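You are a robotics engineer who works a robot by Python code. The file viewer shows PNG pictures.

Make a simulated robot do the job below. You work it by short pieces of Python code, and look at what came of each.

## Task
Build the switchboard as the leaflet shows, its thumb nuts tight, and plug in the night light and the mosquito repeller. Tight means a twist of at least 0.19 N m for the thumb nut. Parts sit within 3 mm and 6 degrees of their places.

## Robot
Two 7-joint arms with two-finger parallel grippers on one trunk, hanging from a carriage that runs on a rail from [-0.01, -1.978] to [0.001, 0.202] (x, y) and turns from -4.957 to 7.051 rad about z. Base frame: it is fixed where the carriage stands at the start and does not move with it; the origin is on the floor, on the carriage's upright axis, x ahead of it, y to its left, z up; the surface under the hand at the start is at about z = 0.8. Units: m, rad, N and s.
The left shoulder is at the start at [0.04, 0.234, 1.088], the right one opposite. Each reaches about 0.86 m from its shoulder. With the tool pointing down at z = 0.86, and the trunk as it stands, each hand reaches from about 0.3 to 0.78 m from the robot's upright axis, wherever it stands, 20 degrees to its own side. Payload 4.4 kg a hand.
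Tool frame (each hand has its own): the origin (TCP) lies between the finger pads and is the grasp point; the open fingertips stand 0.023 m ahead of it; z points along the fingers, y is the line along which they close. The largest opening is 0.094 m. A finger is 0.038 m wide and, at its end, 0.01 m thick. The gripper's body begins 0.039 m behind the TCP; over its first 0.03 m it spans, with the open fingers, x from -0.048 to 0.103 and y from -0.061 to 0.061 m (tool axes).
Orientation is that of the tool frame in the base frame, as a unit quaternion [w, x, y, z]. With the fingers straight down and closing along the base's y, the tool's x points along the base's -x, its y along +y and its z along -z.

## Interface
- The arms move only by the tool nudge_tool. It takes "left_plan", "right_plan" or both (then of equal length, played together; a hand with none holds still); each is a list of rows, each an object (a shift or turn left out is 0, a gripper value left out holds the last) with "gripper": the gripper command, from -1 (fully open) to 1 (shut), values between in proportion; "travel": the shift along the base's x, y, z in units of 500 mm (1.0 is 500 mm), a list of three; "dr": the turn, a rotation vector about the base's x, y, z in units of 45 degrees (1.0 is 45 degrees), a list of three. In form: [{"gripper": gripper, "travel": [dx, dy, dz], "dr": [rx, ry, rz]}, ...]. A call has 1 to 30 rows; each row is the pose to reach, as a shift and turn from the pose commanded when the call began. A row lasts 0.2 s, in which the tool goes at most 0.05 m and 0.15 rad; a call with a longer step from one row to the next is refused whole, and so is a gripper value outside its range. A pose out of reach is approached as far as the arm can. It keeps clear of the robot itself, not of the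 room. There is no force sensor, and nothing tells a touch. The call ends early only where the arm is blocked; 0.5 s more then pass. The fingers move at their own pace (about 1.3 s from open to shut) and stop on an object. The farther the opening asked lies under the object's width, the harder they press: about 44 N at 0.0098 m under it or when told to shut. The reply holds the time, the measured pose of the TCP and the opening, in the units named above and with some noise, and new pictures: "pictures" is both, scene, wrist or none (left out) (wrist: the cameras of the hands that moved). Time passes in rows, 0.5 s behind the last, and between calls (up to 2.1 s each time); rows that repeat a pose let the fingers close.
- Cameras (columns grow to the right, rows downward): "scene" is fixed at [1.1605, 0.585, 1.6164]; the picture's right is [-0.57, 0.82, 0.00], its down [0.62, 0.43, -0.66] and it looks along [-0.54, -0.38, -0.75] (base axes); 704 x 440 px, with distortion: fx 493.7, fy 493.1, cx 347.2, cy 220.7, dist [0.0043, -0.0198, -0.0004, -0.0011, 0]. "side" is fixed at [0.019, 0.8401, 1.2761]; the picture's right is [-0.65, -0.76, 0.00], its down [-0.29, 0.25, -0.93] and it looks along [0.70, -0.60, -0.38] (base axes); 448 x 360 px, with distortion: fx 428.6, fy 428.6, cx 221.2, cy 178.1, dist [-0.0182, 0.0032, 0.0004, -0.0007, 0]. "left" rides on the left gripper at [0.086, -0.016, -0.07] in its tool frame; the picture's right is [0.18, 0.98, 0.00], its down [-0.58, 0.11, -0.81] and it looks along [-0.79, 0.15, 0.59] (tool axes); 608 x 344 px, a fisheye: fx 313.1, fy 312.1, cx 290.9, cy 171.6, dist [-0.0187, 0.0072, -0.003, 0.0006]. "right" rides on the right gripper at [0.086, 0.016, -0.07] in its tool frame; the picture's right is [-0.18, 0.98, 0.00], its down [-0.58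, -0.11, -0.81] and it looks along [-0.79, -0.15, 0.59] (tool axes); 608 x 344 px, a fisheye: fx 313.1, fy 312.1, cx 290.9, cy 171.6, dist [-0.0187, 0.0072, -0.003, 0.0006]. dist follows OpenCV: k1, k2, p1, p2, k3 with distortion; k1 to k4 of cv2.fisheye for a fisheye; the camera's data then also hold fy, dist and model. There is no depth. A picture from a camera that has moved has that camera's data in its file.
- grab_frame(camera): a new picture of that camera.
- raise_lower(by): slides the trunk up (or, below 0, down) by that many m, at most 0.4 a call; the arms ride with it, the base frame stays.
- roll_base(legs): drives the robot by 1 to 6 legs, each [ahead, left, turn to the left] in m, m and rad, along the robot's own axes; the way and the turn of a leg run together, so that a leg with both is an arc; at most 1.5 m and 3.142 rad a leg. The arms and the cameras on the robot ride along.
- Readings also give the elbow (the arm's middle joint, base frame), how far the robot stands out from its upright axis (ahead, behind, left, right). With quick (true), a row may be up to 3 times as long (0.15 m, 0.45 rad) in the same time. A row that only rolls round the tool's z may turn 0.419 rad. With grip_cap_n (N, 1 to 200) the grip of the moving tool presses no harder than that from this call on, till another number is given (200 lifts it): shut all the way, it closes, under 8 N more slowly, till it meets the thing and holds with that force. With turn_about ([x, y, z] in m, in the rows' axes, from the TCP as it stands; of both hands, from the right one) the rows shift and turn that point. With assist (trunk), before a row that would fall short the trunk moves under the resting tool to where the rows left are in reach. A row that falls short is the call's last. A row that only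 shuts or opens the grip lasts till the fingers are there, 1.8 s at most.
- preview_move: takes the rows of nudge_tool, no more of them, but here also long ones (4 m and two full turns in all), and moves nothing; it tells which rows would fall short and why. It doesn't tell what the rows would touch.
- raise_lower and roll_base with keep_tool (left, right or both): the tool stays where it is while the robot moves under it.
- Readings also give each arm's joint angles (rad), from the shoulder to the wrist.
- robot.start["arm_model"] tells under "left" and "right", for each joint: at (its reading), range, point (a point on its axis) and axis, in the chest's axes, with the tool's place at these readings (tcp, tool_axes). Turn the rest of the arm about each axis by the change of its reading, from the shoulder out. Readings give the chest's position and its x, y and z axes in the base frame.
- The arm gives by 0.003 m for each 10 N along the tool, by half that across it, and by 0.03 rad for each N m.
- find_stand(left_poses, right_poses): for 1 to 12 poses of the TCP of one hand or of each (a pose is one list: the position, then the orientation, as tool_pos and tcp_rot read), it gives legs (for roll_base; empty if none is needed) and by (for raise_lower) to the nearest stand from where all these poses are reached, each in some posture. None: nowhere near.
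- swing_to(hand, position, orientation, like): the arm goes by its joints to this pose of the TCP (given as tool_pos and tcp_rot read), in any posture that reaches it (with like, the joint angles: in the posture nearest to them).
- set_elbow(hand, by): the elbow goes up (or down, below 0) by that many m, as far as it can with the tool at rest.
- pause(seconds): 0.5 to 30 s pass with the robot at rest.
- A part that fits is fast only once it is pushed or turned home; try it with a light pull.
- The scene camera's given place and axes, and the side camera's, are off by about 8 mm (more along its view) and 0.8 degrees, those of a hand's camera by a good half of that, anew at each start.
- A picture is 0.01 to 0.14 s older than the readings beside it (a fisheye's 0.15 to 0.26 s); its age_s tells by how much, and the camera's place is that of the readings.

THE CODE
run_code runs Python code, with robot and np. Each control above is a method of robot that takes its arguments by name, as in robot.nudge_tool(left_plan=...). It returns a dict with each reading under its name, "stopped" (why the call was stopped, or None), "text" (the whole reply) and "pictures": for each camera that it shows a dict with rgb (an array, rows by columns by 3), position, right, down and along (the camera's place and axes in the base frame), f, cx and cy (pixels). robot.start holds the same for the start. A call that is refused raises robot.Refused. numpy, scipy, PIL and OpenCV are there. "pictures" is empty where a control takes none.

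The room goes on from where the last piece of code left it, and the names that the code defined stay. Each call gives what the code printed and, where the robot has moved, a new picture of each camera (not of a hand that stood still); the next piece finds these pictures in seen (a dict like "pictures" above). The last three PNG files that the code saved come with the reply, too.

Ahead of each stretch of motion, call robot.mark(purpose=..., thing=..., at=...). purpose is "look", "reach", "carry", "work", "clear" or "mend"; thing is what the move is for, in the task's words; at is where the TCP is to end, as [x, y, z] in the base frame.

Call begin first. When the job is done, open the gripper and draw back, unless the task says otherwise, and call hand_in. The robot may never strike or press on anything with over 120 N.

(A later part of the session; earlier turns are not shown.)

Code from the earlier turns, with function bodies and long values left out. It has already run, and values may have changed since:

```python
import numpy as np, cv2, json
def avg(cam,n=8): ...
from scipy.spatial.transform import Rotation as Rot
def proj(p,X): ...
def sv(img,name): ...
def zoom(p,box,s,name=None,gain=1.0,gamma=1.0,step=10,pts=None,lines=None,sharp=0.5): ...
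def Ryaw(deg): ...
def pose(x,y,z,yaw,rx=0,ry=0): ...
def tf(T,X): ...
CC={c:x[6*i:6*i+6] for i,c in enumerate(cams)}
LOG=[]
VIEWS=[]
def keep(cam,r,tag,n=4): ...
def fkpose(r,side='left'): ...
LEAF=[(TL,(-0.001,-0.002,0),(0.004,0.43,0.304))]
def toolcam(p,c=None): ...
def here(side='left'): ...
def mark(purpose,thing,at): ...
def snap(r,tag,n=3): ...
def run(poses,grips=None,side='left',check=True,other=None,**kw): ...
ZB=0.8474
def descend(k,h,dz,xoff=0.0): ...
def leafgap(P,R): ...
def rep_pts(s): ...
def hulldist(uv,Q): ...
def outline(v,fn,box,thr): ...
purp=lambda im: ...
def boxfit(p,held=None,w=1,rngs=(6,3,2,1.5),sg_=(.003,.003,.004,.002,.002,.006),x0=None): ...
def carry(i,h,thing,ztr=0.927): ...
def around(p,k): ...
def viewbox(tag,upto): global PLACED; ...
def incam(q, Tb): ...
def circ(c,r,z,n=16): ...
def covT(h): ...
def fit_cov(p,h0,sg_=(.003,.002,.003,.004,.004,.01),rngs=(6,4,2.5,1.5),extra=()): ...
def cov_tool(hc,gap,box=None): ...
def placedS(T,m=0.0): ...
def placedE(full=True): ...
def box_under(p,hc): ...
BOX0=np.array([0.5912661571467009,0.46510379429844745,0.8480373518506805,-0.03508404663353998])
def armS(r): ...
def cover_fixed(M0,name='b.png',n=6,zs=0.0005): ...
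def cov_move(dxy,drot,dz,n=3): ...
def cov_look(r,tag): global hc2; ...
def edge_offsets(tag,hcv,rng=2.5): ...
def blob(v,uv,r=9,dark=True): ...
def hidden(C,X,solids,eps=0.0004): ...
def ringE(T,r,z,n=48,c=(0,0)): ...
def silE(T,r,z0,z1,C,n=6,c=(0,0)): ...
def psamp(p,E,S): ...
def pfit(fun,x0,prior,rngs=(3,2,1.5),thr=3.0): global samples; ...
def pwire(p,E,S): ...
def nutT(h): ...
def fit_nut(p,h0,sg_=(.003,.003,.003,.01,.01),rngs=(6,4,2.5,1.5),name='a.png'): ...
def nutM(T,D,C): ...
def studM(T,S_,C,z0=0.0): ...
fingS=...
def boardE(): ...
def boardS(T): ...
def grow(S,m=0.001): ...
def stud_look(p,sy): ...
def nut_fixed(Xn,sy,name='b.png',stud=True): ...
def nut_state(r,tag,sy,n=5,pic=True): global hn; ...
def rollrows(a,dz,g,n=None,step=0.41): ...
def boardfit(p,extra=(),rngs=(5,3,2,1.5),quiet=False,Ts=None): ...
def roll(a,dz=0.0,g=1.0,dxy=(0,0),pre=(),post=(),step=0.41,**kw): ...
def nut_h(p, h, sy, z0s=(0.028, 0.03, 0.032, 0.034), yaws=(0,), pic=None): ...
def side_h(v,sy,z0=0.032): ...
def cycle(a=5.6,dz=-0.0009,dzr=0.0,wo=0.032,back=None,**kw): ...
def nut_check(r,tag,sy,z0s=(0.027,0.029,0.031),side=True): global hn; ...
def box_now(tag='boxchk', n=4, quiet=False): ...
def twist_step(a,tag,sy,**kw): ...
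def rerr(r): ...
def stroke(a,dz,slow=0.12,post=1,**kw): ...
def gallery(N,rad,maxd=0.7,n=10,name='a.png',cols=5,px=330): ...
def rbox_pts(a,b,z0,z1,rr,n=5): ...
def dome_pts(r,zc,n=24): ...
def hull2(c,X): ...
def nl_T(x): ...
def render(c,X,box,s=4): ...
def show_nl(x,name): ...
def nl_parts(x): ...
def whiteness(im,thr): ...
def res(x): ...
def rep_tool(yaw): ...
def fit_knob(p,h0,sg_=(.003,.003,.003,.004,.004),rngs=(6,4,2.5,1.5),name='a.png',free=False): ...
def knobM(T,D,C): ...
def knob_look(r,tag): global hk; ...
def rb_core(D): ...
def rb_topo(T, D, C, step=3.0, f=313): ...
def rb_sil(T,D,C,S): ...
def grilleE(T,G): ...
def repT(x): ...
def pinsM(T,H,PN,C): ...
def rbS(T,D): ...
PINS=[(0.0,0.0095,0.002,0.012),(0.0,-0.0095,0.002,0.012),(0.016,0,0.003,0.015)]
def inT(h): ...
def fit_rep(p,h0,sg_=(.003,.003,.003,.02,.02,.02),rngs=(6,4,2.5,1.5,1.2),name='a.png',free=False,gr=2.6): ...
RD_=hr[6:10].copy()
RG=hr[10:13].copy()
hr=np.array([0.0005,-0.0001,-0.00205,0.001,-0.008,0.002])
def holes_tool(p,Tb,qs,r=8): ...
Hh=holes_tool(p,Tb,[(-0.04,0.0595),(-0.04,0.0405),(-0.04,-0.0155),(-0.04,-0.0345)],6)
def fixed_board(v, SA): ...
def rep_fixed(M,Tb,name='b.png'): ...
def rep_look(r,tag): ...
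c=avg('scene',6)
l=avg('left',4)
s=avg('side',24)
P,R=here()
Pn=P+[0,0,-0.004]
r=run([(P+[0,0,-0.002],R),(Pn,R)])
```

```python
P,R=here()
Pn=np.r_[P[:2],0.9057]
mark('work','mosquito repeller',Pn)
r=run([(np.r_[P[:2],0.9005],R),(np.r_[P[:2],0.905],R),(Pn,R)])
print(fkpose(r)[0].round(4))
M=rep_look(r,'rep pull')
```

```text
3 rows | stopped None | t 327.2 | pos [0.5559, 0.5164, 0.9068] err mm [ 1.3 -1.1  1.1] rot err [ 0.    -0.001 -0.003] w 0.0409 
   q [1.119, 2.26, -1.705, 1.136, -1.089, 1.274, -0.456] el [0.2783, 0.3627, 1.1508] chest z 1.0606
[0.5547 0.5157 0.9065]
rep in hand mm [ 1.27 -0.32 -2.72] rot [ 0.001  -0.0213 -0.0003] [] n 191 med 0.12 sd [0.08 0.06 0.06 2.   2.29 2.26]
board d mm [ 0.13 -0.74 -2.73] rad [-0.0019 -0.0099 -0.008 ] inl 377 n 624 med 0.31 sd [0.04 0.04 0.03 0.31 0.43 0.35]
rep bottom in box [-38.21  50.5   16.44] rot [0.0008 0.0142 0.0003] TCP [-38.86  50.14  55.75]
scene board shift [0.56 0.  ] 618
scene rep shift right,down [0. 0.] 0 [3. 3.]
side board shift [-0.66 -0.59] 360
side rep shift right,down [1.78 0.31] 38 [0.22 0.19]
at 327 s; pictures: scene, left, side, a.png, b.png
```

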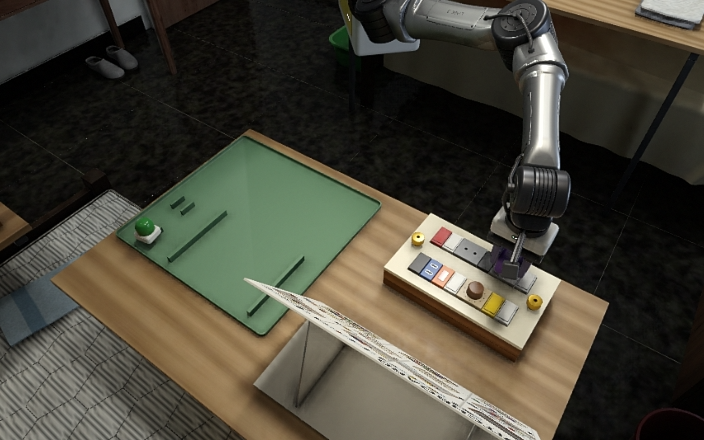

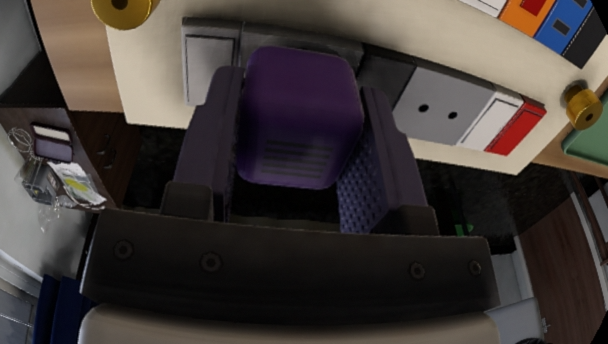

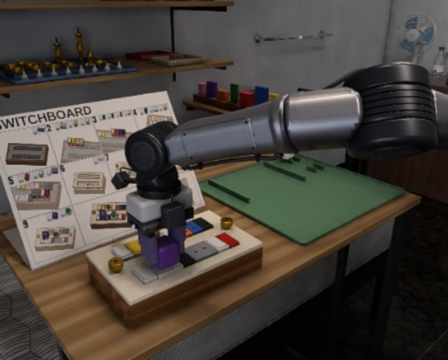

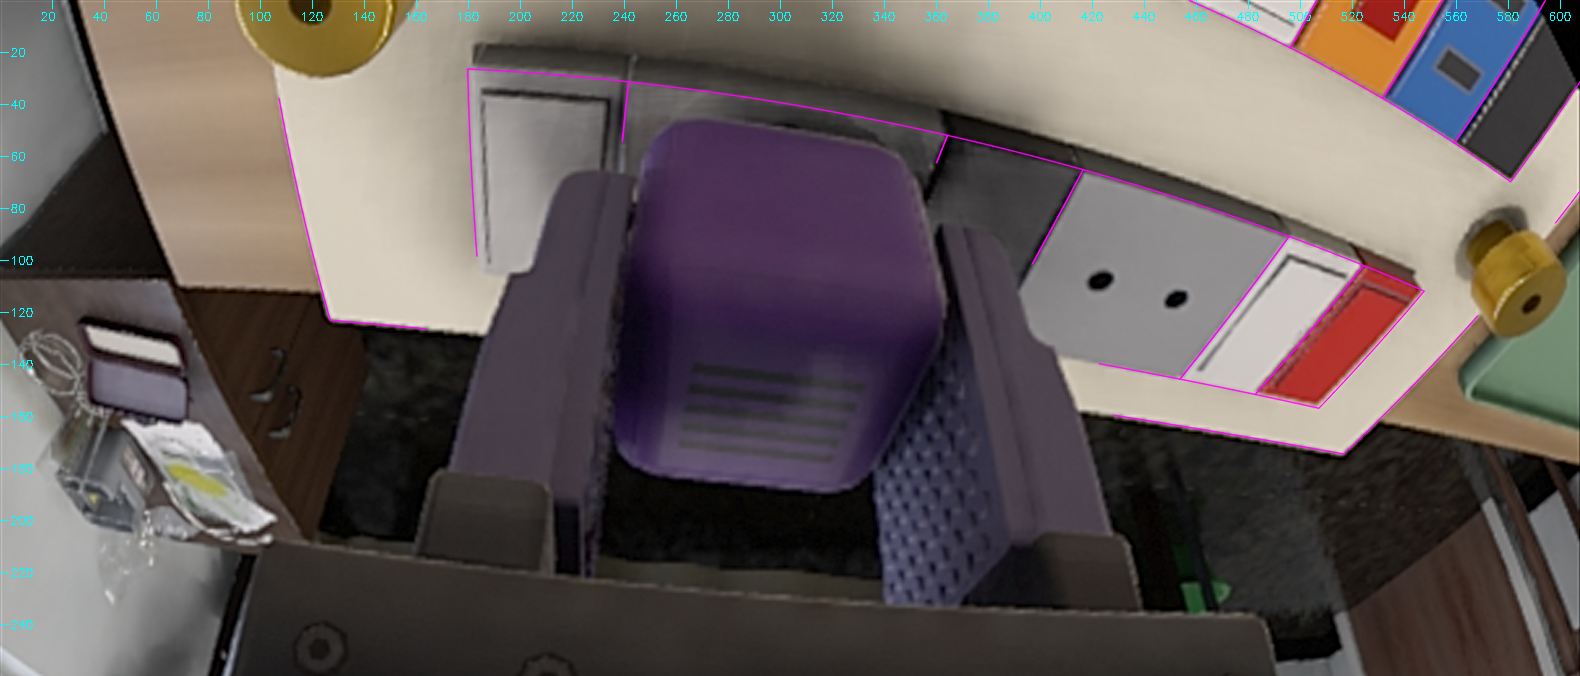

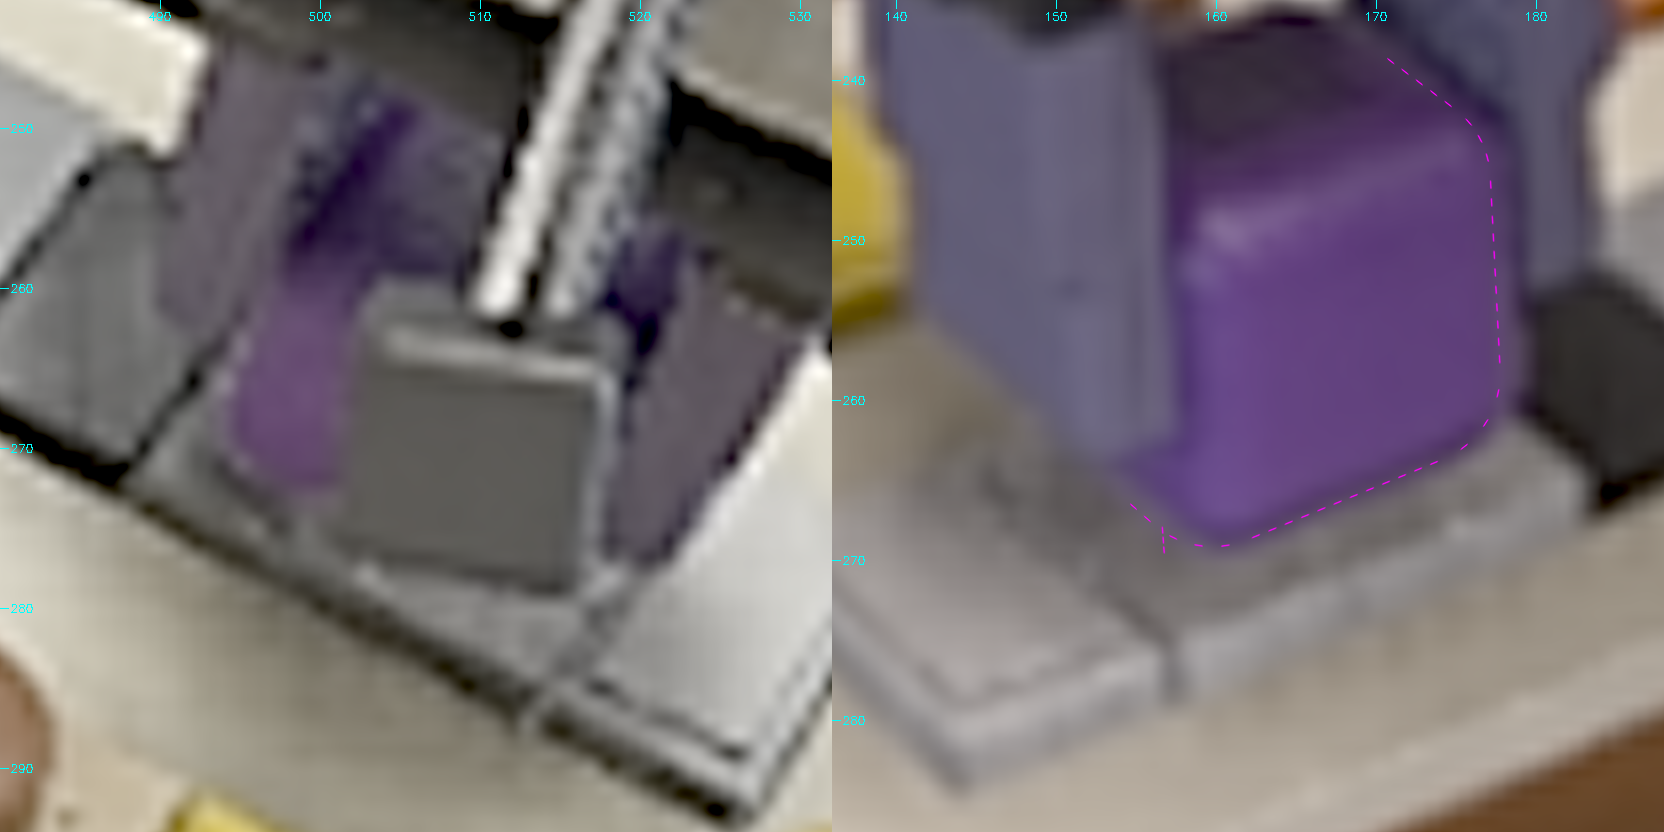

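```python
for r_ in LOG[-22:]:
    print(r_['clock'],r_.get('left_tool_pos'),fkpose(r_)[0].round(4),r_['left_width'],r_['stopped'])
print([(i,v['cam'],v['tag']) for i,v in enumerate(VIEWS)][-45:])
for v in VIEWS[-45:]:
    if v['cam']=='left' and 'cmd' in v: print(v['tag'],v['cmd'][0].round(4),v.get('age_s'),fkpose(v['r'])[0].round(4))
print(Hh)
print(LOG[-1]['text'])
```

```text
292.2 [0.5861, 0.3474, 0.8904] [0.587  0.3452 0.8906] 0.0231 None
292.7 [0.5861, 0.3474, 0.8904] [0.5869 0.3452 0.8903] 0.0231 None
293.6 [0.5859, 0.3476, 0.8903] [0.5868 0.346  0.8908] 0.0344 None
294.8 [0.5871, 0.3474, 0.9237] [0.5868 0.3466 0.9261] 0.0404 None
296.8 [0.663, 0.0337, 0.9242] [0.6621 0.0337 0.9263] 0.0404 None
300.3 [0.8039, -0.181, 0.8411] [ 0.8053 -0.1802  0.8412] 0.0418 None
301.6 [0.8046, -0.183, 0.8346] [ 0.8048 -0.1836  0.8347] 0.0365 None
302.4 [0.8045, -0.1828, 0.8345] [ 0.8021 -0.1831  0.8354] 0.0264 None
306.9 [0.6316, 0.4865, 0.9279] [0.6327 0.4869 0.9281] 0.0264 None
308.1 [0.6329, 0.4892, 0.9056] [0.6329 0.4898 0.9048] 0.0264 None
309.3 [0.633, 0.4879, 0.8952] [0.6341 0.4879 0.8949] 0.0264 None
310.2 [0.633, 0.4878, 0.8936] [0.6316 0.4871 0.8929] 0.0264 None
311.3 [0.633, 0.4877, 0.8936] [0.6324 0.488  0.8934] 0.0264 None
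312.2 [0.6338, 0.4885, 0.8957] [0.6327 0.4892 0.8956] 0.0406 None
316.6 [0.7061, -0.1101, 0.8509] [ 0.7062 -0.1096  0.8491] 0.0596 None
317.8 [0.7057, -0.1105, 0.8509] [ 0.7058 -0.1109  0.8505] 0.0409 None
322.2 [0.5519, 0.5153, 0.9411] [0.5525 0.5144 0.9408] 0.0409 None
323.4 [0.5534, 0.5169, 0.9173] [0.5515 0.5159 0.9181] 0.0409 None
324.5 [0.5544, 0.5158, 0.9096] [0.5523 0.5168 0.9115] 0.0409 None
325.6 [0.5549, 0.5162, 0.9035] [0.5542 0.5165 0.9035] 0.0409 None
326.2 [0.5549, 0.5163, 0.9035] [0.5545 0.5163 0.9029] 0.0409 None
327.2 [0.5559, 0.5164, 0.9068] [0.5547 0.5157 0.9065] 0.0409 None
[(132, 'left', 'grip n2'), (133, 'left', 'hover studA'), (134, 'left', 'nut on A'), (135, 'left', 'regrip A1'), (136, 'left', 'regrip A2'), (137, 'left', 'regrip A3'), (138, 'left', 'regrip A4'), (139, 'left', 'tight A1'), (140, 'scene', 'scene plugs'), (141, 'side', 'side plugs'), (142, 'right', 'right plugs'), (143, 'left', 'after roll'), (144, 'side', 'nuts done'), (145, 'scene', 'nuts done'), (146, 'left', 'around knob'), (147, 'scene', 'scene knob'), (148, 'left', 'around knob 2'), (149, 'left', 'grip knob'), (150, 'left', 'hover spindle'), (151, 'scene', 'knob scene'), (152, 'side', 'knob side'), (153, 'left', 'near spindle'), (154, 'left', 'enter spindle'), (155, 'left', 'home spindle'), (156, 'left', 'pull spindle'), (157, 'left', 'around rep'), (158, 'left', 'grip rep'), (159, 'left', 'hover wsock'), (160, 'scene', 'rep scene'), (161, 'side', 'rep side'), (162, 'left', 'near wsock'), (163, 'scene', 'rep scene'), (164, 'side', 'rep side'), (165, 'left', 'enter wsock'), (166, 'scene', 'rep scene'), (167, 'side', 'rep side'), (168, 'left', 'home wsock'), (169, 'scene', 'rep scene'), (170, 'side', 'rep side'), (171, 'left', 'rep push2'), (172, 'scene', 'rep scene'), (173, 'side',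 'rep side'), (174, 'left', 'rep pull'), (175, 'scene', 'rep scene'), (176, 'side', 'rep side')]
grip n2 [0.6782 0.2468 0.8339] 0.222 [0.6788 0.2479 0.8334]
hover studA [0.587  0.3479 0.9122] 0.227 [0.5873 0.348  0.912 ]
nut on A [0.5875 0.3482 0.8903] 0.23 [0.5872 0.3488 0.8929]
regrip A1 [0.5875 0.3482 0.8916] 0.218 [0.5865 0.348  0.8932]
regrip A2 [0.5875 0.3482 0.8907] 0.233 [0.5872 0.3463 0.8915]
regrip A3 [0.5875 0.3482 0.8898] 0.216 [0.588  0.3475 0.8909]
regrip A4 [0.5875 0.3482 0.8898] 0.232 [0.5881 0.3478 0.8909]
tight A1 [0.5875 0.3482 0.8892] 0.222 [0.5869 0.3452 0.8903]
after roll [0.663  0.0345 0.9252] 0.214 [0.6621 0.0337 0.9263]
around knob [ 0.804  -0.1799  0.835 ] 0.228 [ 0.8053 -0.1802  0.8412]
around knob 2 [ 0.804  -0.182   0.8345] 0.231 [ 0.8048 -0.1836  0.8347]
grip knob [ 0.804  -0.182   0.8345] 0.233 [ 0.8021 -0.1831  0.8354]
hover spindle [0.632  0.4876 0.9276] 0.242 [0.6327 0.4869 0.9281]
near spindle [0.6326 0.4903 0.9054] 0.245 [0.6329 0.4898 0.9048]
enter spindle [0.6332 0.4895 0.8949] 0.214 [0.6341 0.4879 0.8949]
home spindle [0.6332 0.4895 0.8851] 0.216 [0.6316 0.4871 0.8929]
pull spindle [0.6332 0.4895 0.8959] 0.218 [0.6324 0.488  0.8934]
around rep [ 0.706  -0.1074  0.8502] 0.246 [ 0.7062 -0.1096  0.8491]
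grip rep [ 0.7061 -0.1084  0.8505] 0.232 [ 0.7058 -0.1109  0.8505]
hover wsock [0.5526 0.5166 0.9406] 0.242 [0.5525 0.5144 0.9408]
near wsock [0.5537 0.5172 0.9171] 0.244 [0.5515 0.5159 0.9181]
enter wsock [0.5546 0.5175 0.9096] 0.247 [0.5523 0.5168 0.9115]
home wsock [0.5546 0.5175 0.8956] 0.216 [0.5542 0.5165 0.9035]
rep push2 [0.5546 0.5175 0.8916] 0.217 [0.5545 0.5163 0.9029]
rep pull [0.5546 0.5175 0.9057] 0.219 [0.5547 0.5157 0.9065]
[[-0.0396  0.06    0.0132]
 [-0.0397  0.041   0.0132]
 [-0.0401 -0.0151  0.0132]
 [-0.0401 -0.0341  0.0132]]
clock: 327.2
left_tool_pos: [0.5559, 0.5164, 0.9068]
left_tcp_rot: [0.001, 1.0, -0.015, -0.001]
left_width: 0.0409
left_joint angles: [1.119, 2.26, -1.705, 1.136, -1.089, 1.274, -0.456]
left_elbow: [0.2783, 0.3627, 1.1508]
right_tool_pos: [0.3491, -0.4809, 1.1257]
right_tcp_rot: [0.001, 0.387, 0.922, 0.0]
right_width: 0.0939
right_joint angles: [1.855, 0.215, -1.312, 1.468, -1.312, 1.908, -1.808]
right_elbow: [0.0743, -0.6109, 1.1712]
left joints allow a turn about the tool's z of: [2.618, -4.363]
trunk travel left (down, up): [-0.197, 0.573]
robot x, y, heading: [-0.0012, -0.128, -0.796]
stands out: [0.544, 0.235, 0.949, 0.357]
chest position: [-0.0007, -0.1295, 1.0606]
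chest axes: [[0.7001, -0.7141, 0.0], [0.7141, 0.7001, 0.0002], [-0.0002, -0.0001, 1.0]]
at 327 s; pictures: none, as the robot has not moved
```

```python
for i in (159,162,165,168,171,174):
    p=VIEWS[i];Tb,L=boardfit(p,grow(rbS(inT(hr),RD_),0.003),quiet=True)
    Ti=np.linalg.inv(Tb)
    print(p['tag'],'TCP in box',(Ti[:3,3]*1000).round(2),'cmd z-ZB',round((p['cmd'][0][2]-ZB)*1000,1),'fk',round((fkpose(p['r'])[0][2]-ZB)*1000,1),'read',round((p['r']['left_tool_pos'][2]-ZB)*1000,1),'tilt',Rot.from_matrix(Ti[:3,:3]@Ryaw(180).T).as_rotvec().round(4))
zoom(VIEWS[150],(0,0,608,344),2.6,'a.png',gamma=0.8,step=20)
ims=[zoom(VIEWS[i],(140,225,195,290),9,gamma=0.65) for i in (164,167,173)]
sv(np.hstack(ims),'b.png')
zoom(VIEWS[159],(0,0,608,344),2.6,'c.png',gamma=0.7,step=20)
```

```text
hover wsock TCP in box [-40.35  49.59  92.43] cmd z-ZB 93.2 fk 93.4 read 93.7 tilt [ 0.0009 -0.0103 -0.0088]
near wsock TCP in box [-39.91  49.99  69.03] cmd z-ZB 69.7 fk 70.7 read 69.9 tilt [-0.0022 -0.0053  0.0012]
enter wsock TCP in box [-39.04  50.59  64.24] cmd z-ZB 62.2 fk 64.1 read 62.2 tilt [-0.0009 -0.0056  0.0013]
home wsock TCP in box [-38.4   50.28  55.29] cmd z-ZB 48.2 fk 56.1 read 56.1 tilt [-0.0014 -0.0042 -0.0002]
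rep push2 TCP in box [-38.36  50.31  55.28] cmd z-ZB 44.2 fk 55.5 read 56.1 tilt [-0.0019 -0.0042 -0.0004]
rep pull TCP in box [-38.86  50.14  55.75] cmd z-ZB 58.3 fk 59.1 read 59.4 tilt [-0.0002 -0.007  -0.    ]
at 327 s; pictures: a.png, b.png, c.png
```

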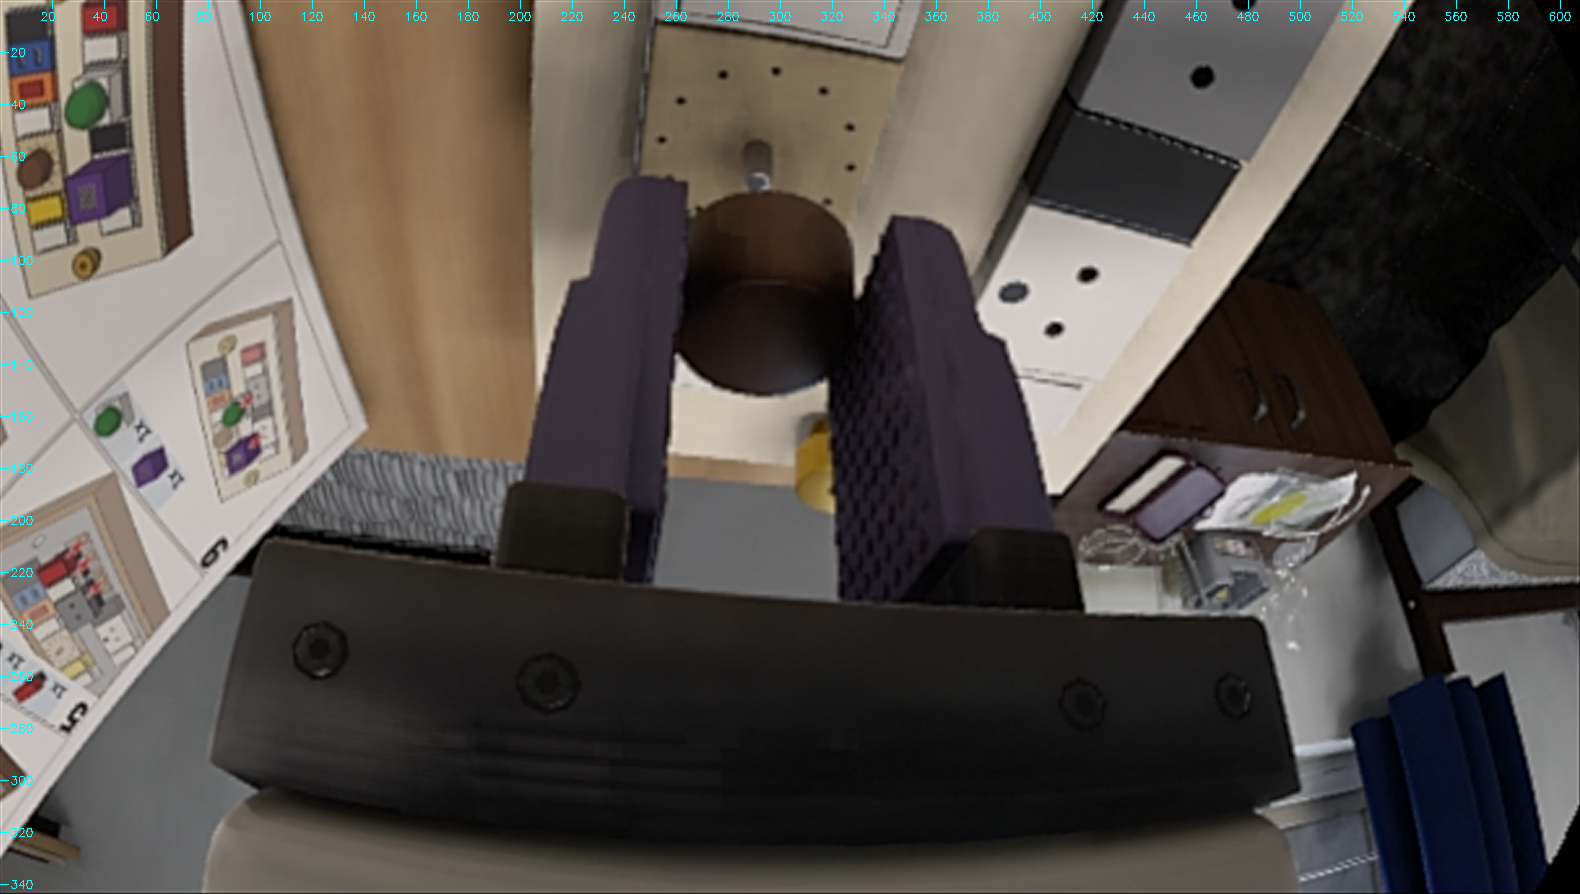

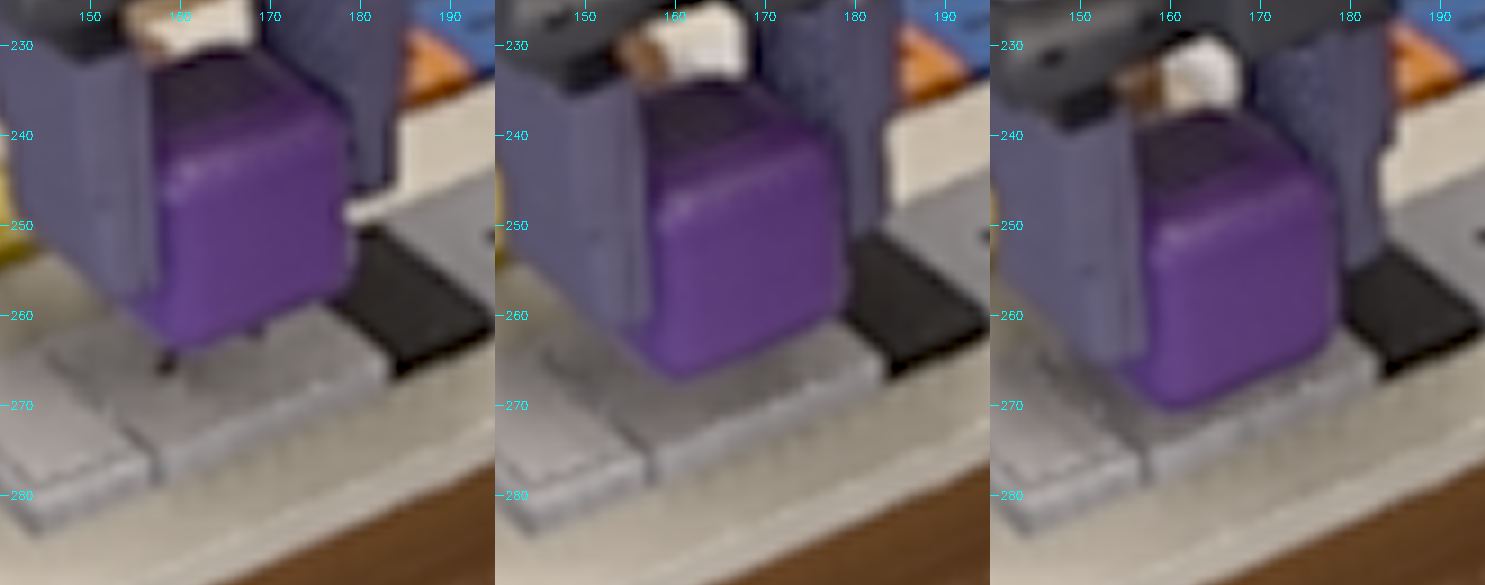

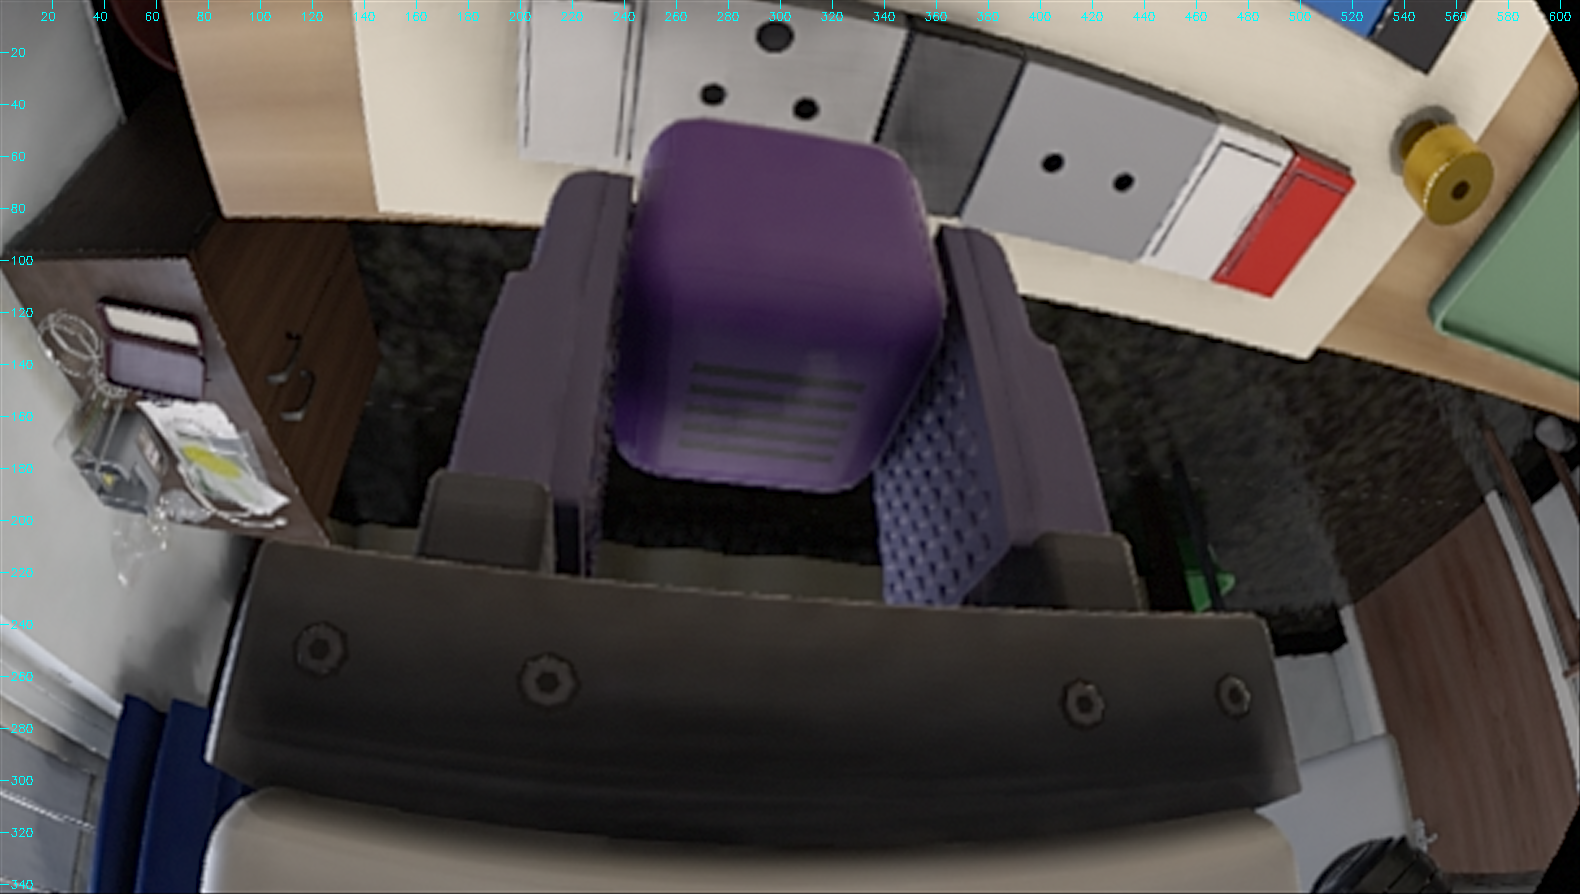

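```python
P,R=here()
Pn=np.r_[P[:2],0.9022]
mark('mend','mosquito repeller',[P[0],P[1],0.9035])
r=run([(np.r_[P[:2],0.9026],R),(Pn,R),(Pn,R)])
print(fkpose(r)[0].round(4))
p=snap(r,'rep 4N',6);Tb,L=boardfit(p,grow(rbS(inT(hr),RD_),0.003),quiet=True);print('TCP in box',(np.linalg.inv(Tb)[:3,3]*1000).round(2))
v=keep('side',r,'rep side 4N',14)
sv(np.hstack([zoom(x,(140,225,195,290),9,gamma=0.65) for x in (VIEWS[173],VIEWS[176],v)]),'b.png')
```

```text
3 rows | stopped None | t 327.9 | pos [0.5534, 0.5157, 0.9028] err mm [-1.2 -1.8  0.6] rot err [ 0.    -0.001 -0.003] w 0.0409 
   q [1.126, 2.258, -1.714, 1.136, -1.089, 1.269, -0.456] el [0.2806, 0.3603, 1.15] chest z 1.0601
[0.5558 0.5167 0.9022]
TCP in box [-38.82  49.95  55.26]
at 328 s; pictures: scene, left, side, b.png
```

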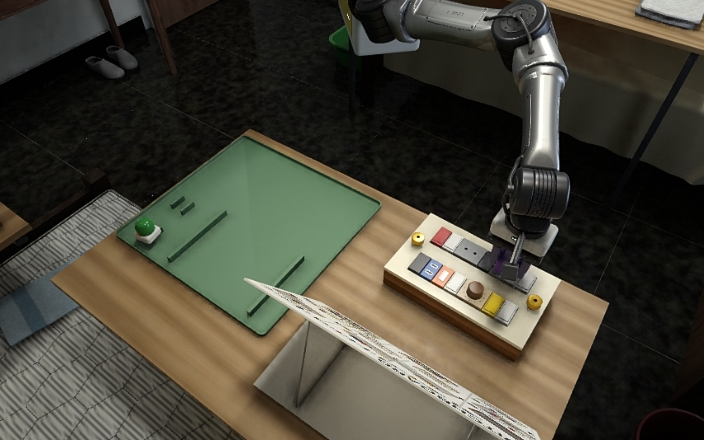

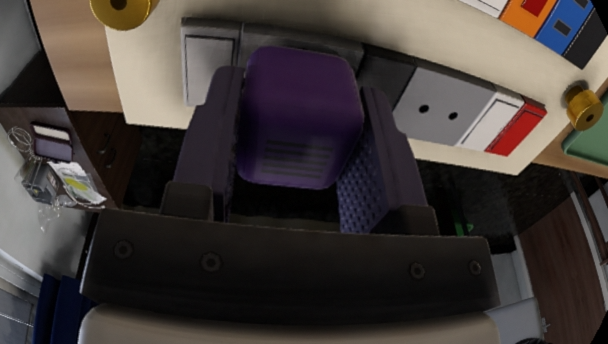

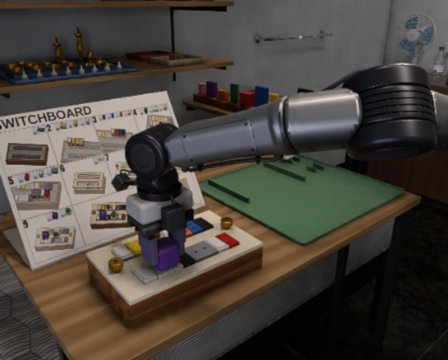

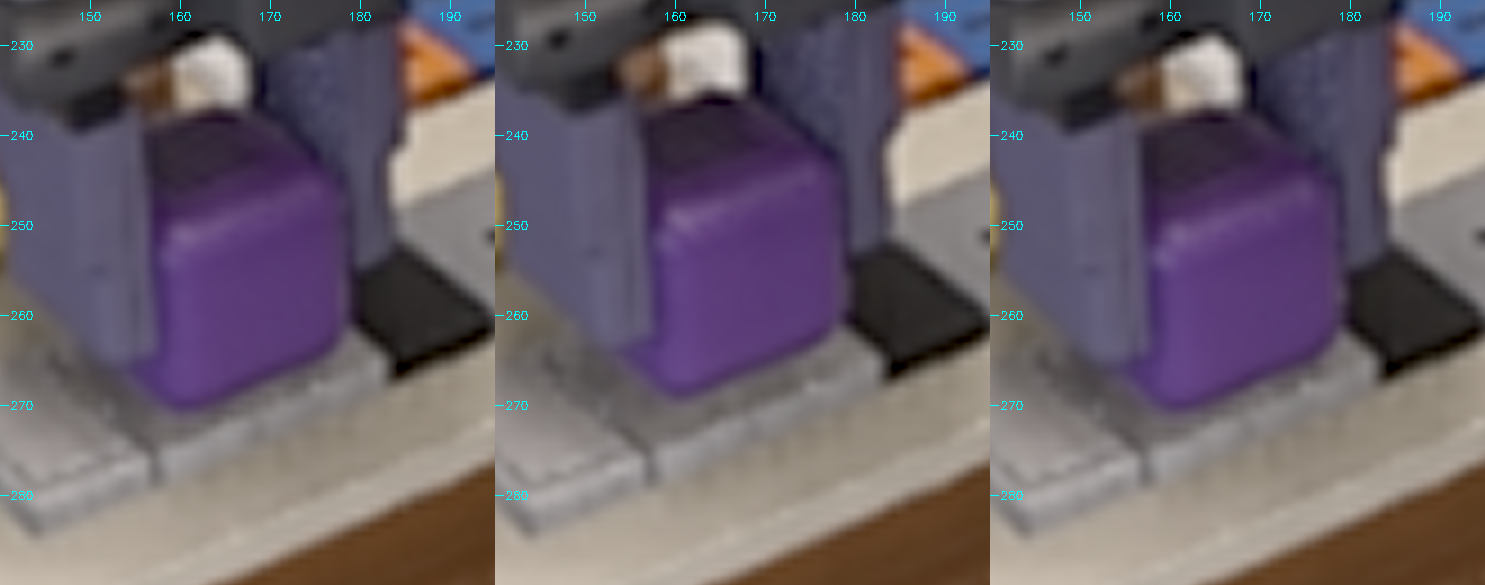

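```python
for i,v in enumerate(VIEWS[:112]):
    if v['cam']=='left' and 'cmd' in v and v['cmd'][0][1]>0.33 and v['cmd'][0][2]<0.885: print(i,v['tag'],v['r']['clock'],'cmd',v['cmd'][0][2].round(4),'read',v['r']['left_tool_pos'][2],'fk',fkpose(v['r'])[0][2].round(4),v['w'])
print()
for r_ in LOG[:70]:
    P_=r_.get('left_tool_pos')
    if P_[1]>0.33 and P_[2]<0.89: print(r_['clock'],P_,fkpose(r_)[0][2].round(4),r_['left_width'])
```

```text
11 in slot0 17.8 cmd 0.8726 read 0.8771 fk 0.8762 0.0435
12 in slot0 b 18.5 cmd 0.8686 read 0.8744 fk 0.875 0.0435
13 pull slot0 19.4 cmd 0.8766 read 0.8745 fk 0.8749 0.0435
17 home slot1 32.4 cmd 0.8677 read 0.8742 fk 0.8738 0.0438
21 home slot2 45.5 cmd 0.8679 read 0.8759 fk 0.8747 0.0438
26 home slot3 57.8 cmd 0.868 read 0.8749 fk 0.8748 0.044
31 home slot4 68.4 cmd 0.8684 read 0.8749 fk 0.8749 0.0436
37 home slot5 81.4 cmd 0.8689 read 0.874 fk 0.8754 0.0435
38 around k2 85.0 cmd 0.8485 read 0.8488 fk 0.8493 0.0577
39 grip k2 86.3 cmd 0.8485 read 0.8487 fk 0.8493 0.044
42 home slot6 91.3 cmd 0.8686 read 0.8747 fk 0.8753 0.044
47 home slot7 102.1 cmd 0.869 read 0.8753 fk 0.8758 0.0437
55 home slot8 116.1 cmd 0.8671 read 0.8747 fk 0.8746 0.0444
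60 home slot9 129.3 cmd 0.8689 read 0.8744 fk 0.8747 0.0439
65 home slot10 142.4 cmd 0.8685 read 0.8762 fk 0.8756 0.0446
70 home slot11 155.0 cmd 0.869 read 0.8759 fk 0.8755 0.0438
75 home slot12 167.4 cmd 0.8684 read 0.8741 fk 0.8737 0.0441
85 cover on modules 180.1 cmd 0.8834 read 0.8851 fk 0.8856 0.0328
88 cover trim 181.0 cmd 0.8826 read 0.8851 fk 0.8856 0.0325
91 cover released 181.7 cmd 0.8843 read 0.8851 fk 0.8857 0.0385

17.8 [0.6351, 0.5436, 0.8771] 0.8762 0.0435
18.5 [0.6347, 0.543, 0.8744] 0.875 0.0435
19.4 [0.6345, 0.5429, 0.8745] 0.8749 0.0435
20.3 [0.6342, 0.5415, 0.8744] 0.8761 0.0548
32.4 [0.6356, 0.5174, 0.8742] 0.8738 0.0438
33.5 [0.634, 0.5161, 0.8737] 0.8748 0.0545
44.1 [0.6324, 0.4895, 0.8899] 0.8902 0.0438
45.5 [0.6334, 0.4892, 0.8759] 0.8747 0.0438
46.4 [0.6321, 0.4887, 0.8755] 0.8755 0.0547
57.8 [0.6312, 0.4415, 0.8749] 0.8748 0.044
58.7 [0.6308, 0.4407, 0.8748] 0.8744 0.0548
68.4 [0.6312, 0.4167, 0.8749] 0.8749 0.0436
69.3 [0.6312, 0.4166, 0.8748] 0.875 0.0548
81.4 [0.6287, 0.3925, 0.874] 0.8754 0.0435
82.4 [0.6297, 0.391, 0.8746] 0.8751 0.0547
85.0 [0.7262, 0.3917, 0.8488] 0.8493 0.0577
86.3 [0.7262, 0.3917, 0.8487] 0.8493 0.044
91.3 [0.6279, 0.3691, 0.8747] 0.8753 0.044
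92.6 [0.629, 0.3671, 0.8748] 0.8741 0.0509
102.1 [0.5558, 0.5446, 0.8753] 0.8758 0.0437
103.2 [0.556, 0.5448, 0.8758] 0.8746 0.053
116.1 [0.5534, 0.5123, 0.8747] 0.8746 0.0444
117.0 [0.5533, 0.5122, 0.8747] 0.8751 0.0536
129.3 [0.5531, 0.4706, 0.8744] 0.8747 0.0439
130.2 [0.5528, 0.4696, 0.8755] 0.8752 0.0525
at 328 s; pictures: none, as the robot has not moved
```

```python
print([(i,v['cam'],v['tag']) for i,v in enumerate(VIEWS)][-4:],RG)
SETS=[(159,[160,161]),(162,[163,164]),(171,[172,173]),(177,[178])]
JV=[]
for ih,ifs in SETS:
    p=VIEWS[ih];Tb,L=boardfit(p,grow(rbS(inT(hr),RD_),0.003),quiet=True);M=np.linalg.inv(Tb)@inT(hr)
    for k in ifs:
        v=VIEWS[k];C,T0=fixed_board(v,armS(p['r'])+LEAF+grow(rbS(pose(*BOX0)@M,RD_),0.004));Tt=T0@np.linalg.inv(Tb)
        Sf=fingS(Tt,0.0409+0.002,0.0015)+[(Tt,(-0.05,-0.063,-0.16),(0.05,0.063,-0.035)),(Tt,(0.03,-0.04,-0.115),(0.12,0.005,-0.055))]
        JV.append((k,C,T0,Tt,Sf,Tb))
tc=toolcam(VIEWS[177])
def jfit(h0,sg_,rngs=(2,1.5,1.2,1.0)):
    h=h0.copy()
    for rng in rngs:
        TPh=rb_topo(inT(h),h[6:10],tc['position']);TPs=[rb_topo(j[3]@inT(h),h[6:10],j[1]['position'],step=1.0,f=j[1]['f']) for j in JV]
        def fun(h):
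            T=inT(h);out=[(tc,np.concatenate([rb_sil(T,h[6:10],tc['position'],TPh),grilleE(T,h[10:13])]),fingS(np.eye(4),0.0409+0.002,0.001))]
            for j,TP in zip(JV,TPs): out.append((j[1],rb_sil(j[3]@T,h[6:10],j[1]['position'],TP),j[4]))
            return out
        h,I=pfit(fun,h,lambda x:(x-h0)/sg_,rngs=(rng,),thr=1.5)
    return h,I,fun
h0=np.r_[0.0,-0.0002,-0.0015,0.0,-0.008,0.0,RD_*1.02,np.array(RG)*1.02]
hj,I,fun=jfit(h0,np.r_[.003,.003,.003,.01,.02,.01,[.003]*4,[.002]*3])
print((hj*1000).round(2),'\nsd',(I['sd']*1000).round(2),I['n'],I['med'],[len(m['idx']) if m is not None else 0 for m in I['M']])
M=np.linalg.inv(JV[-1][5])@inT(hj);print('bottom in box',(tf(M,np.array([0,0,-hj[8]]))*1000).round(2),'top',(M[:3,3]*1000).round(2),Rot.from_matrix(M[:3,:3]).as_rotvec().round(4))
F=fun(hj);ims=[]
for j,f_ in zip(JV,F[1:]):
    if j[0] in(161,164,178,160,163,172):
        u=proj(j[1],tf(j[3]@inT(hj),np.array([0,0,-0.035])))[0];ims.append(zoom(j[1],(int(u[0])-22,int(u[1])-24,int(u[0])+22,int(u[1])+22),12,gamma=0.6,lines=pwire(*f_)))
sv(np.vstack([np.hstack([ims[1],ims[3],ims[5]]),np.hstack([ims[0],ims[2],ims[4]])]),'b.png')
zoom(VIEWS[177],(200,10,400,210),6,'a.png',gamma=0.5,step=20,lines=pwire(*F[0]))
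```

```text
[(175, 'scene', 'rep scene'), (176, 'side', 'rep side'), (177, 'left', 'rep 4N'), (178, 'side', 'rep side 4N')] [0.0108 0.0039 0.0019]
scene board shift [ 0.55 -0.08] 688
side board shift [-0.39 -0.57] 498
scene board shift [ 0.55 -0.02] 630
side board shift [-0.59 -0.59] 396
scene board shift [0.57 0.  ] 617
side board shift [-0.66 -0.62] 345
side board shift [-0.72 -0.6 ] 341
[ -0.24  -0.02  -1.45  -2.78 -30.78  -6.12  22.9   21.67  42.97  10.33  10.84   3.85   1.88] 
sd [0.15 0.08 0.11 3.2  5.02 3.49 0.13 0.07 0.28 0.26 0.12 0.05 0.11] 338 0.10755192182681667 [187, 0, 43, 0, 43, 0, 34, 31]
bottom in box [-40.29  49.85  13.76] top [-39.06  49.97  56.71] [-0.0028  0.0287  0.0062]
at 328 s; pictures: b.png, a.png
```

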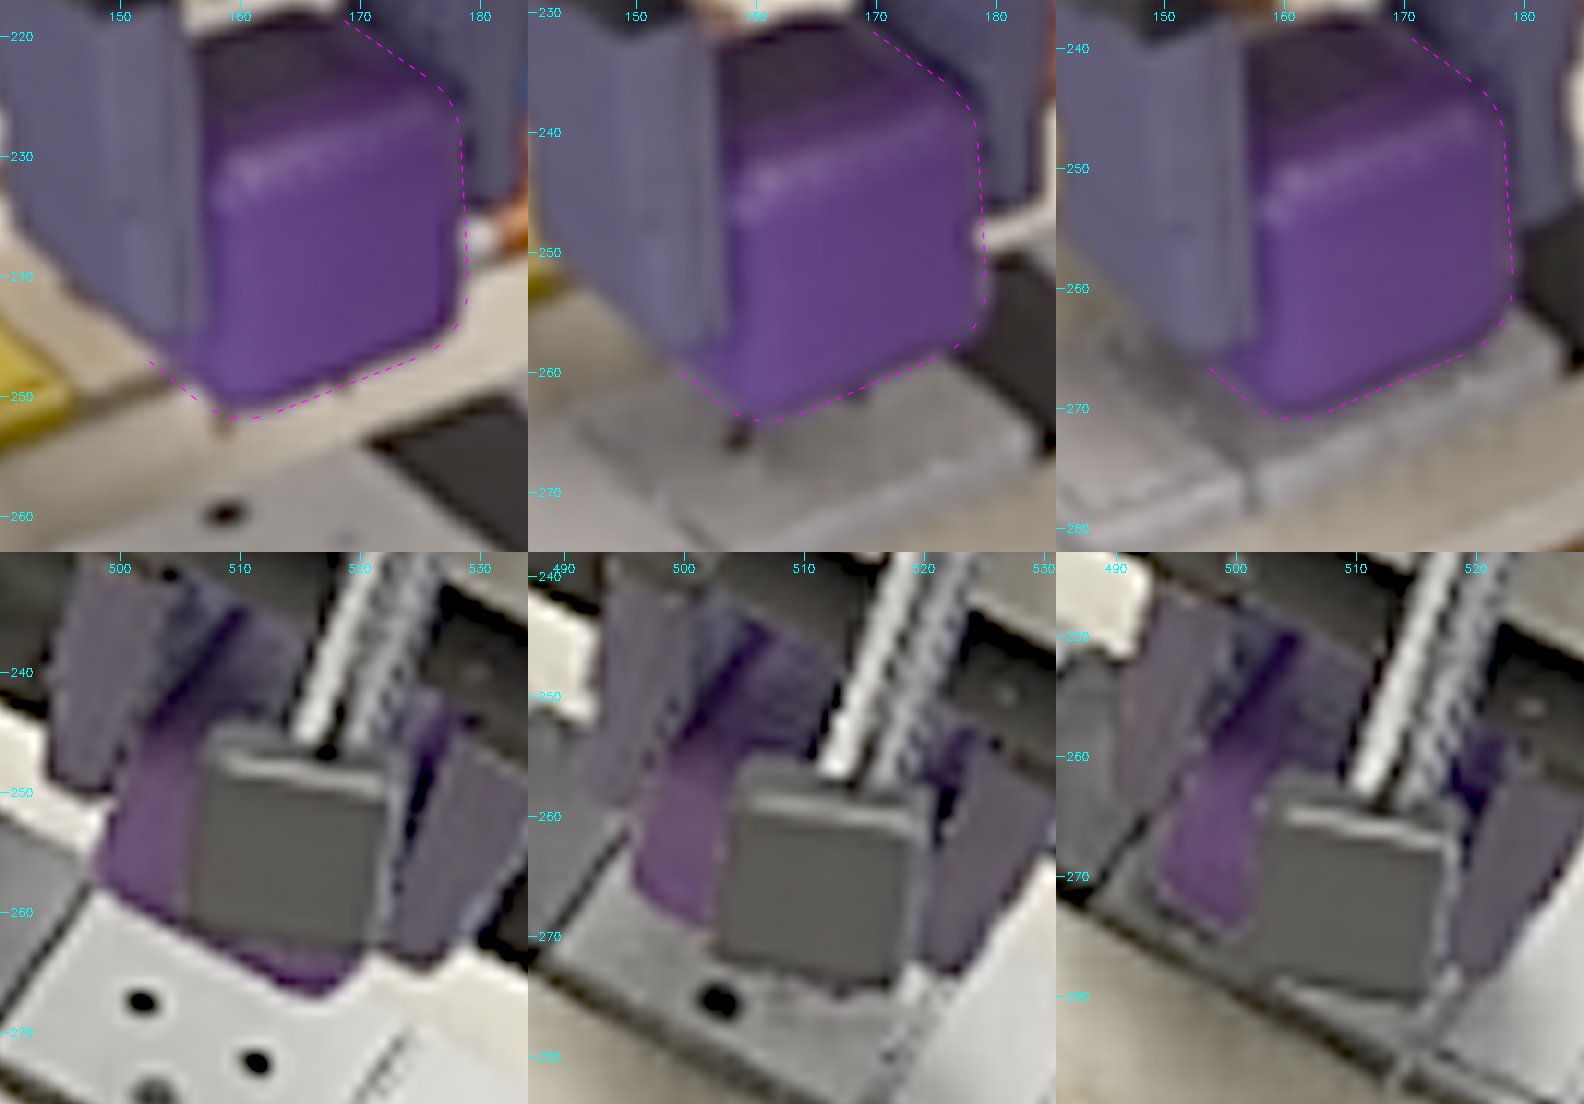

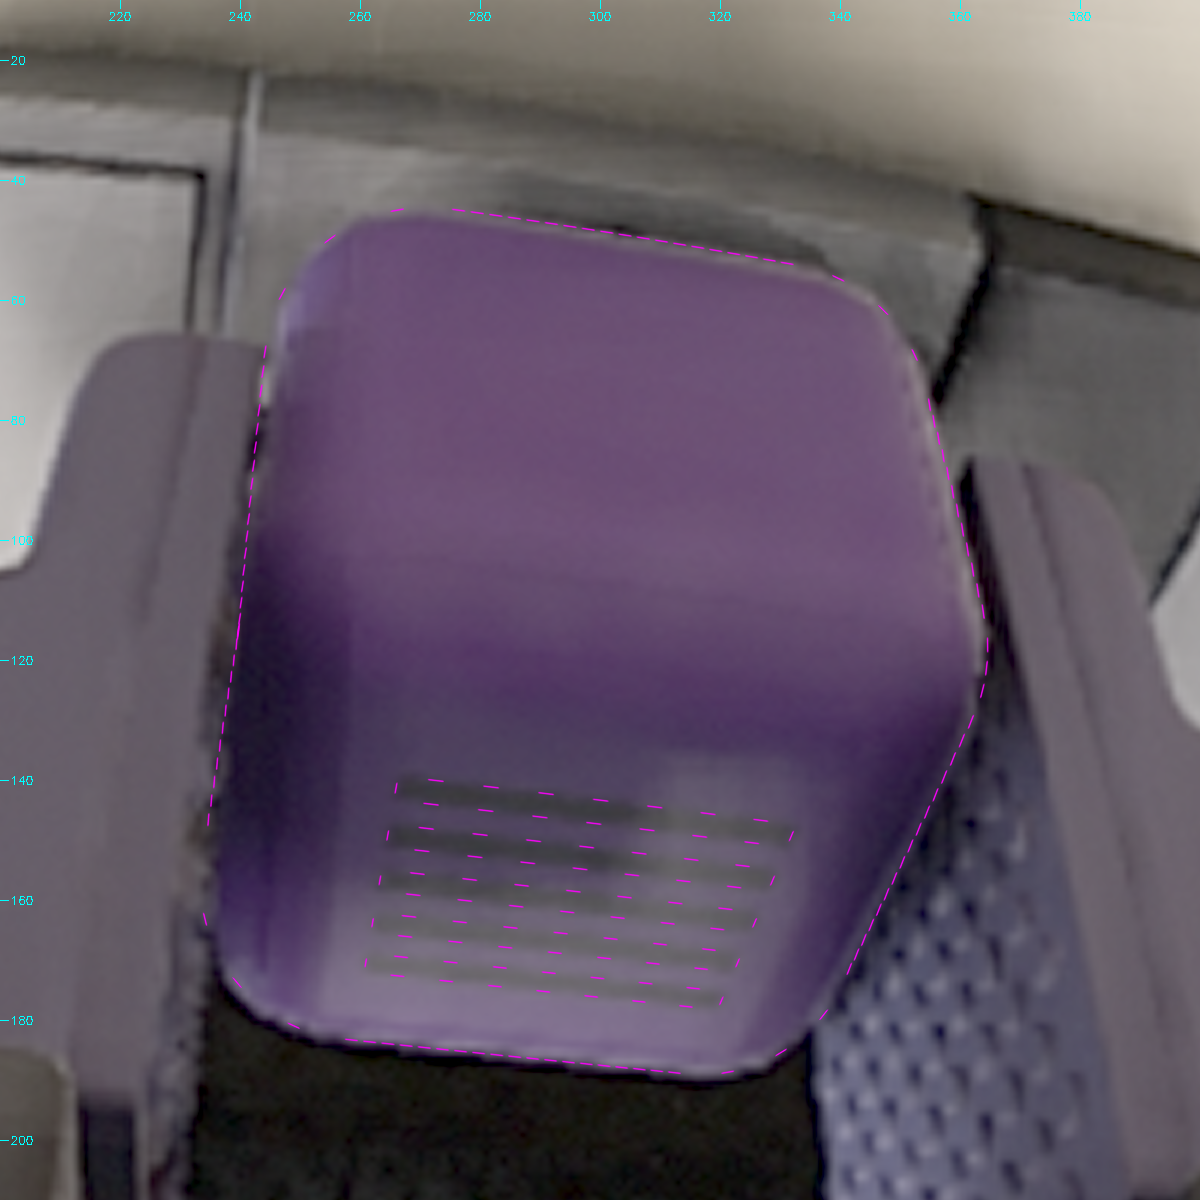

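```python
P,R=here()
mark('work','mosquito repeller',[P[0],P[1],0.9025])
r=run([(np.r_[P[:2],z],R) for z in (0.897,0.892,0.8885,0.8865,0.8865)])
print(fkpose(r)[0].round(4))
p=snap(r,'rep 55N',6);Tb,L=boardfit(p,grow(rbS(inT(hr),RD_),0.003),quiet=True);print('TCP in box',(np.linalg.inv(Tb)[:3,3]*1000).round(2))
h=fit_rep(p,hr,sg_=(.0005,.0003,.002,.003,.01,.003),rngs=(3,2,1.5,1.2),name=None)
v=keep('side',r,'rep side 55N',14)
sv(np.hstack([zoom(x,(140,225,195,290),9,gamma=0.65) for x in (VIEWS[173],VIEWS[178],v)]),'b.png')
```

```text
5 rows | stopped None | t 329.0 | pos [0.5538, 0.5167, 0.9034] err mm [-0.8 -0.8 16.9] rot err [-0.006 -0.007 -0.003] w 0.0409 
   q [1.131, 2.262, -1.719, 1.141, -1.082, 1.264, -0.456] el [0.2804, 0.3587, 1.1493] chest z 1.061
[0.5547 0.5176 0.9028]
TCP in box [-38.57  50.43  55.  ]
rep in hand mm [ 1.3  -0.31 -2.74] rot [ 0.0016 -0.0215  0.0003] [] n 188 med 0.12 sd [0.09 0.06 0.06 2.03 2.29 2.26]
at 329 s; pictures: scene, side, b.png
```

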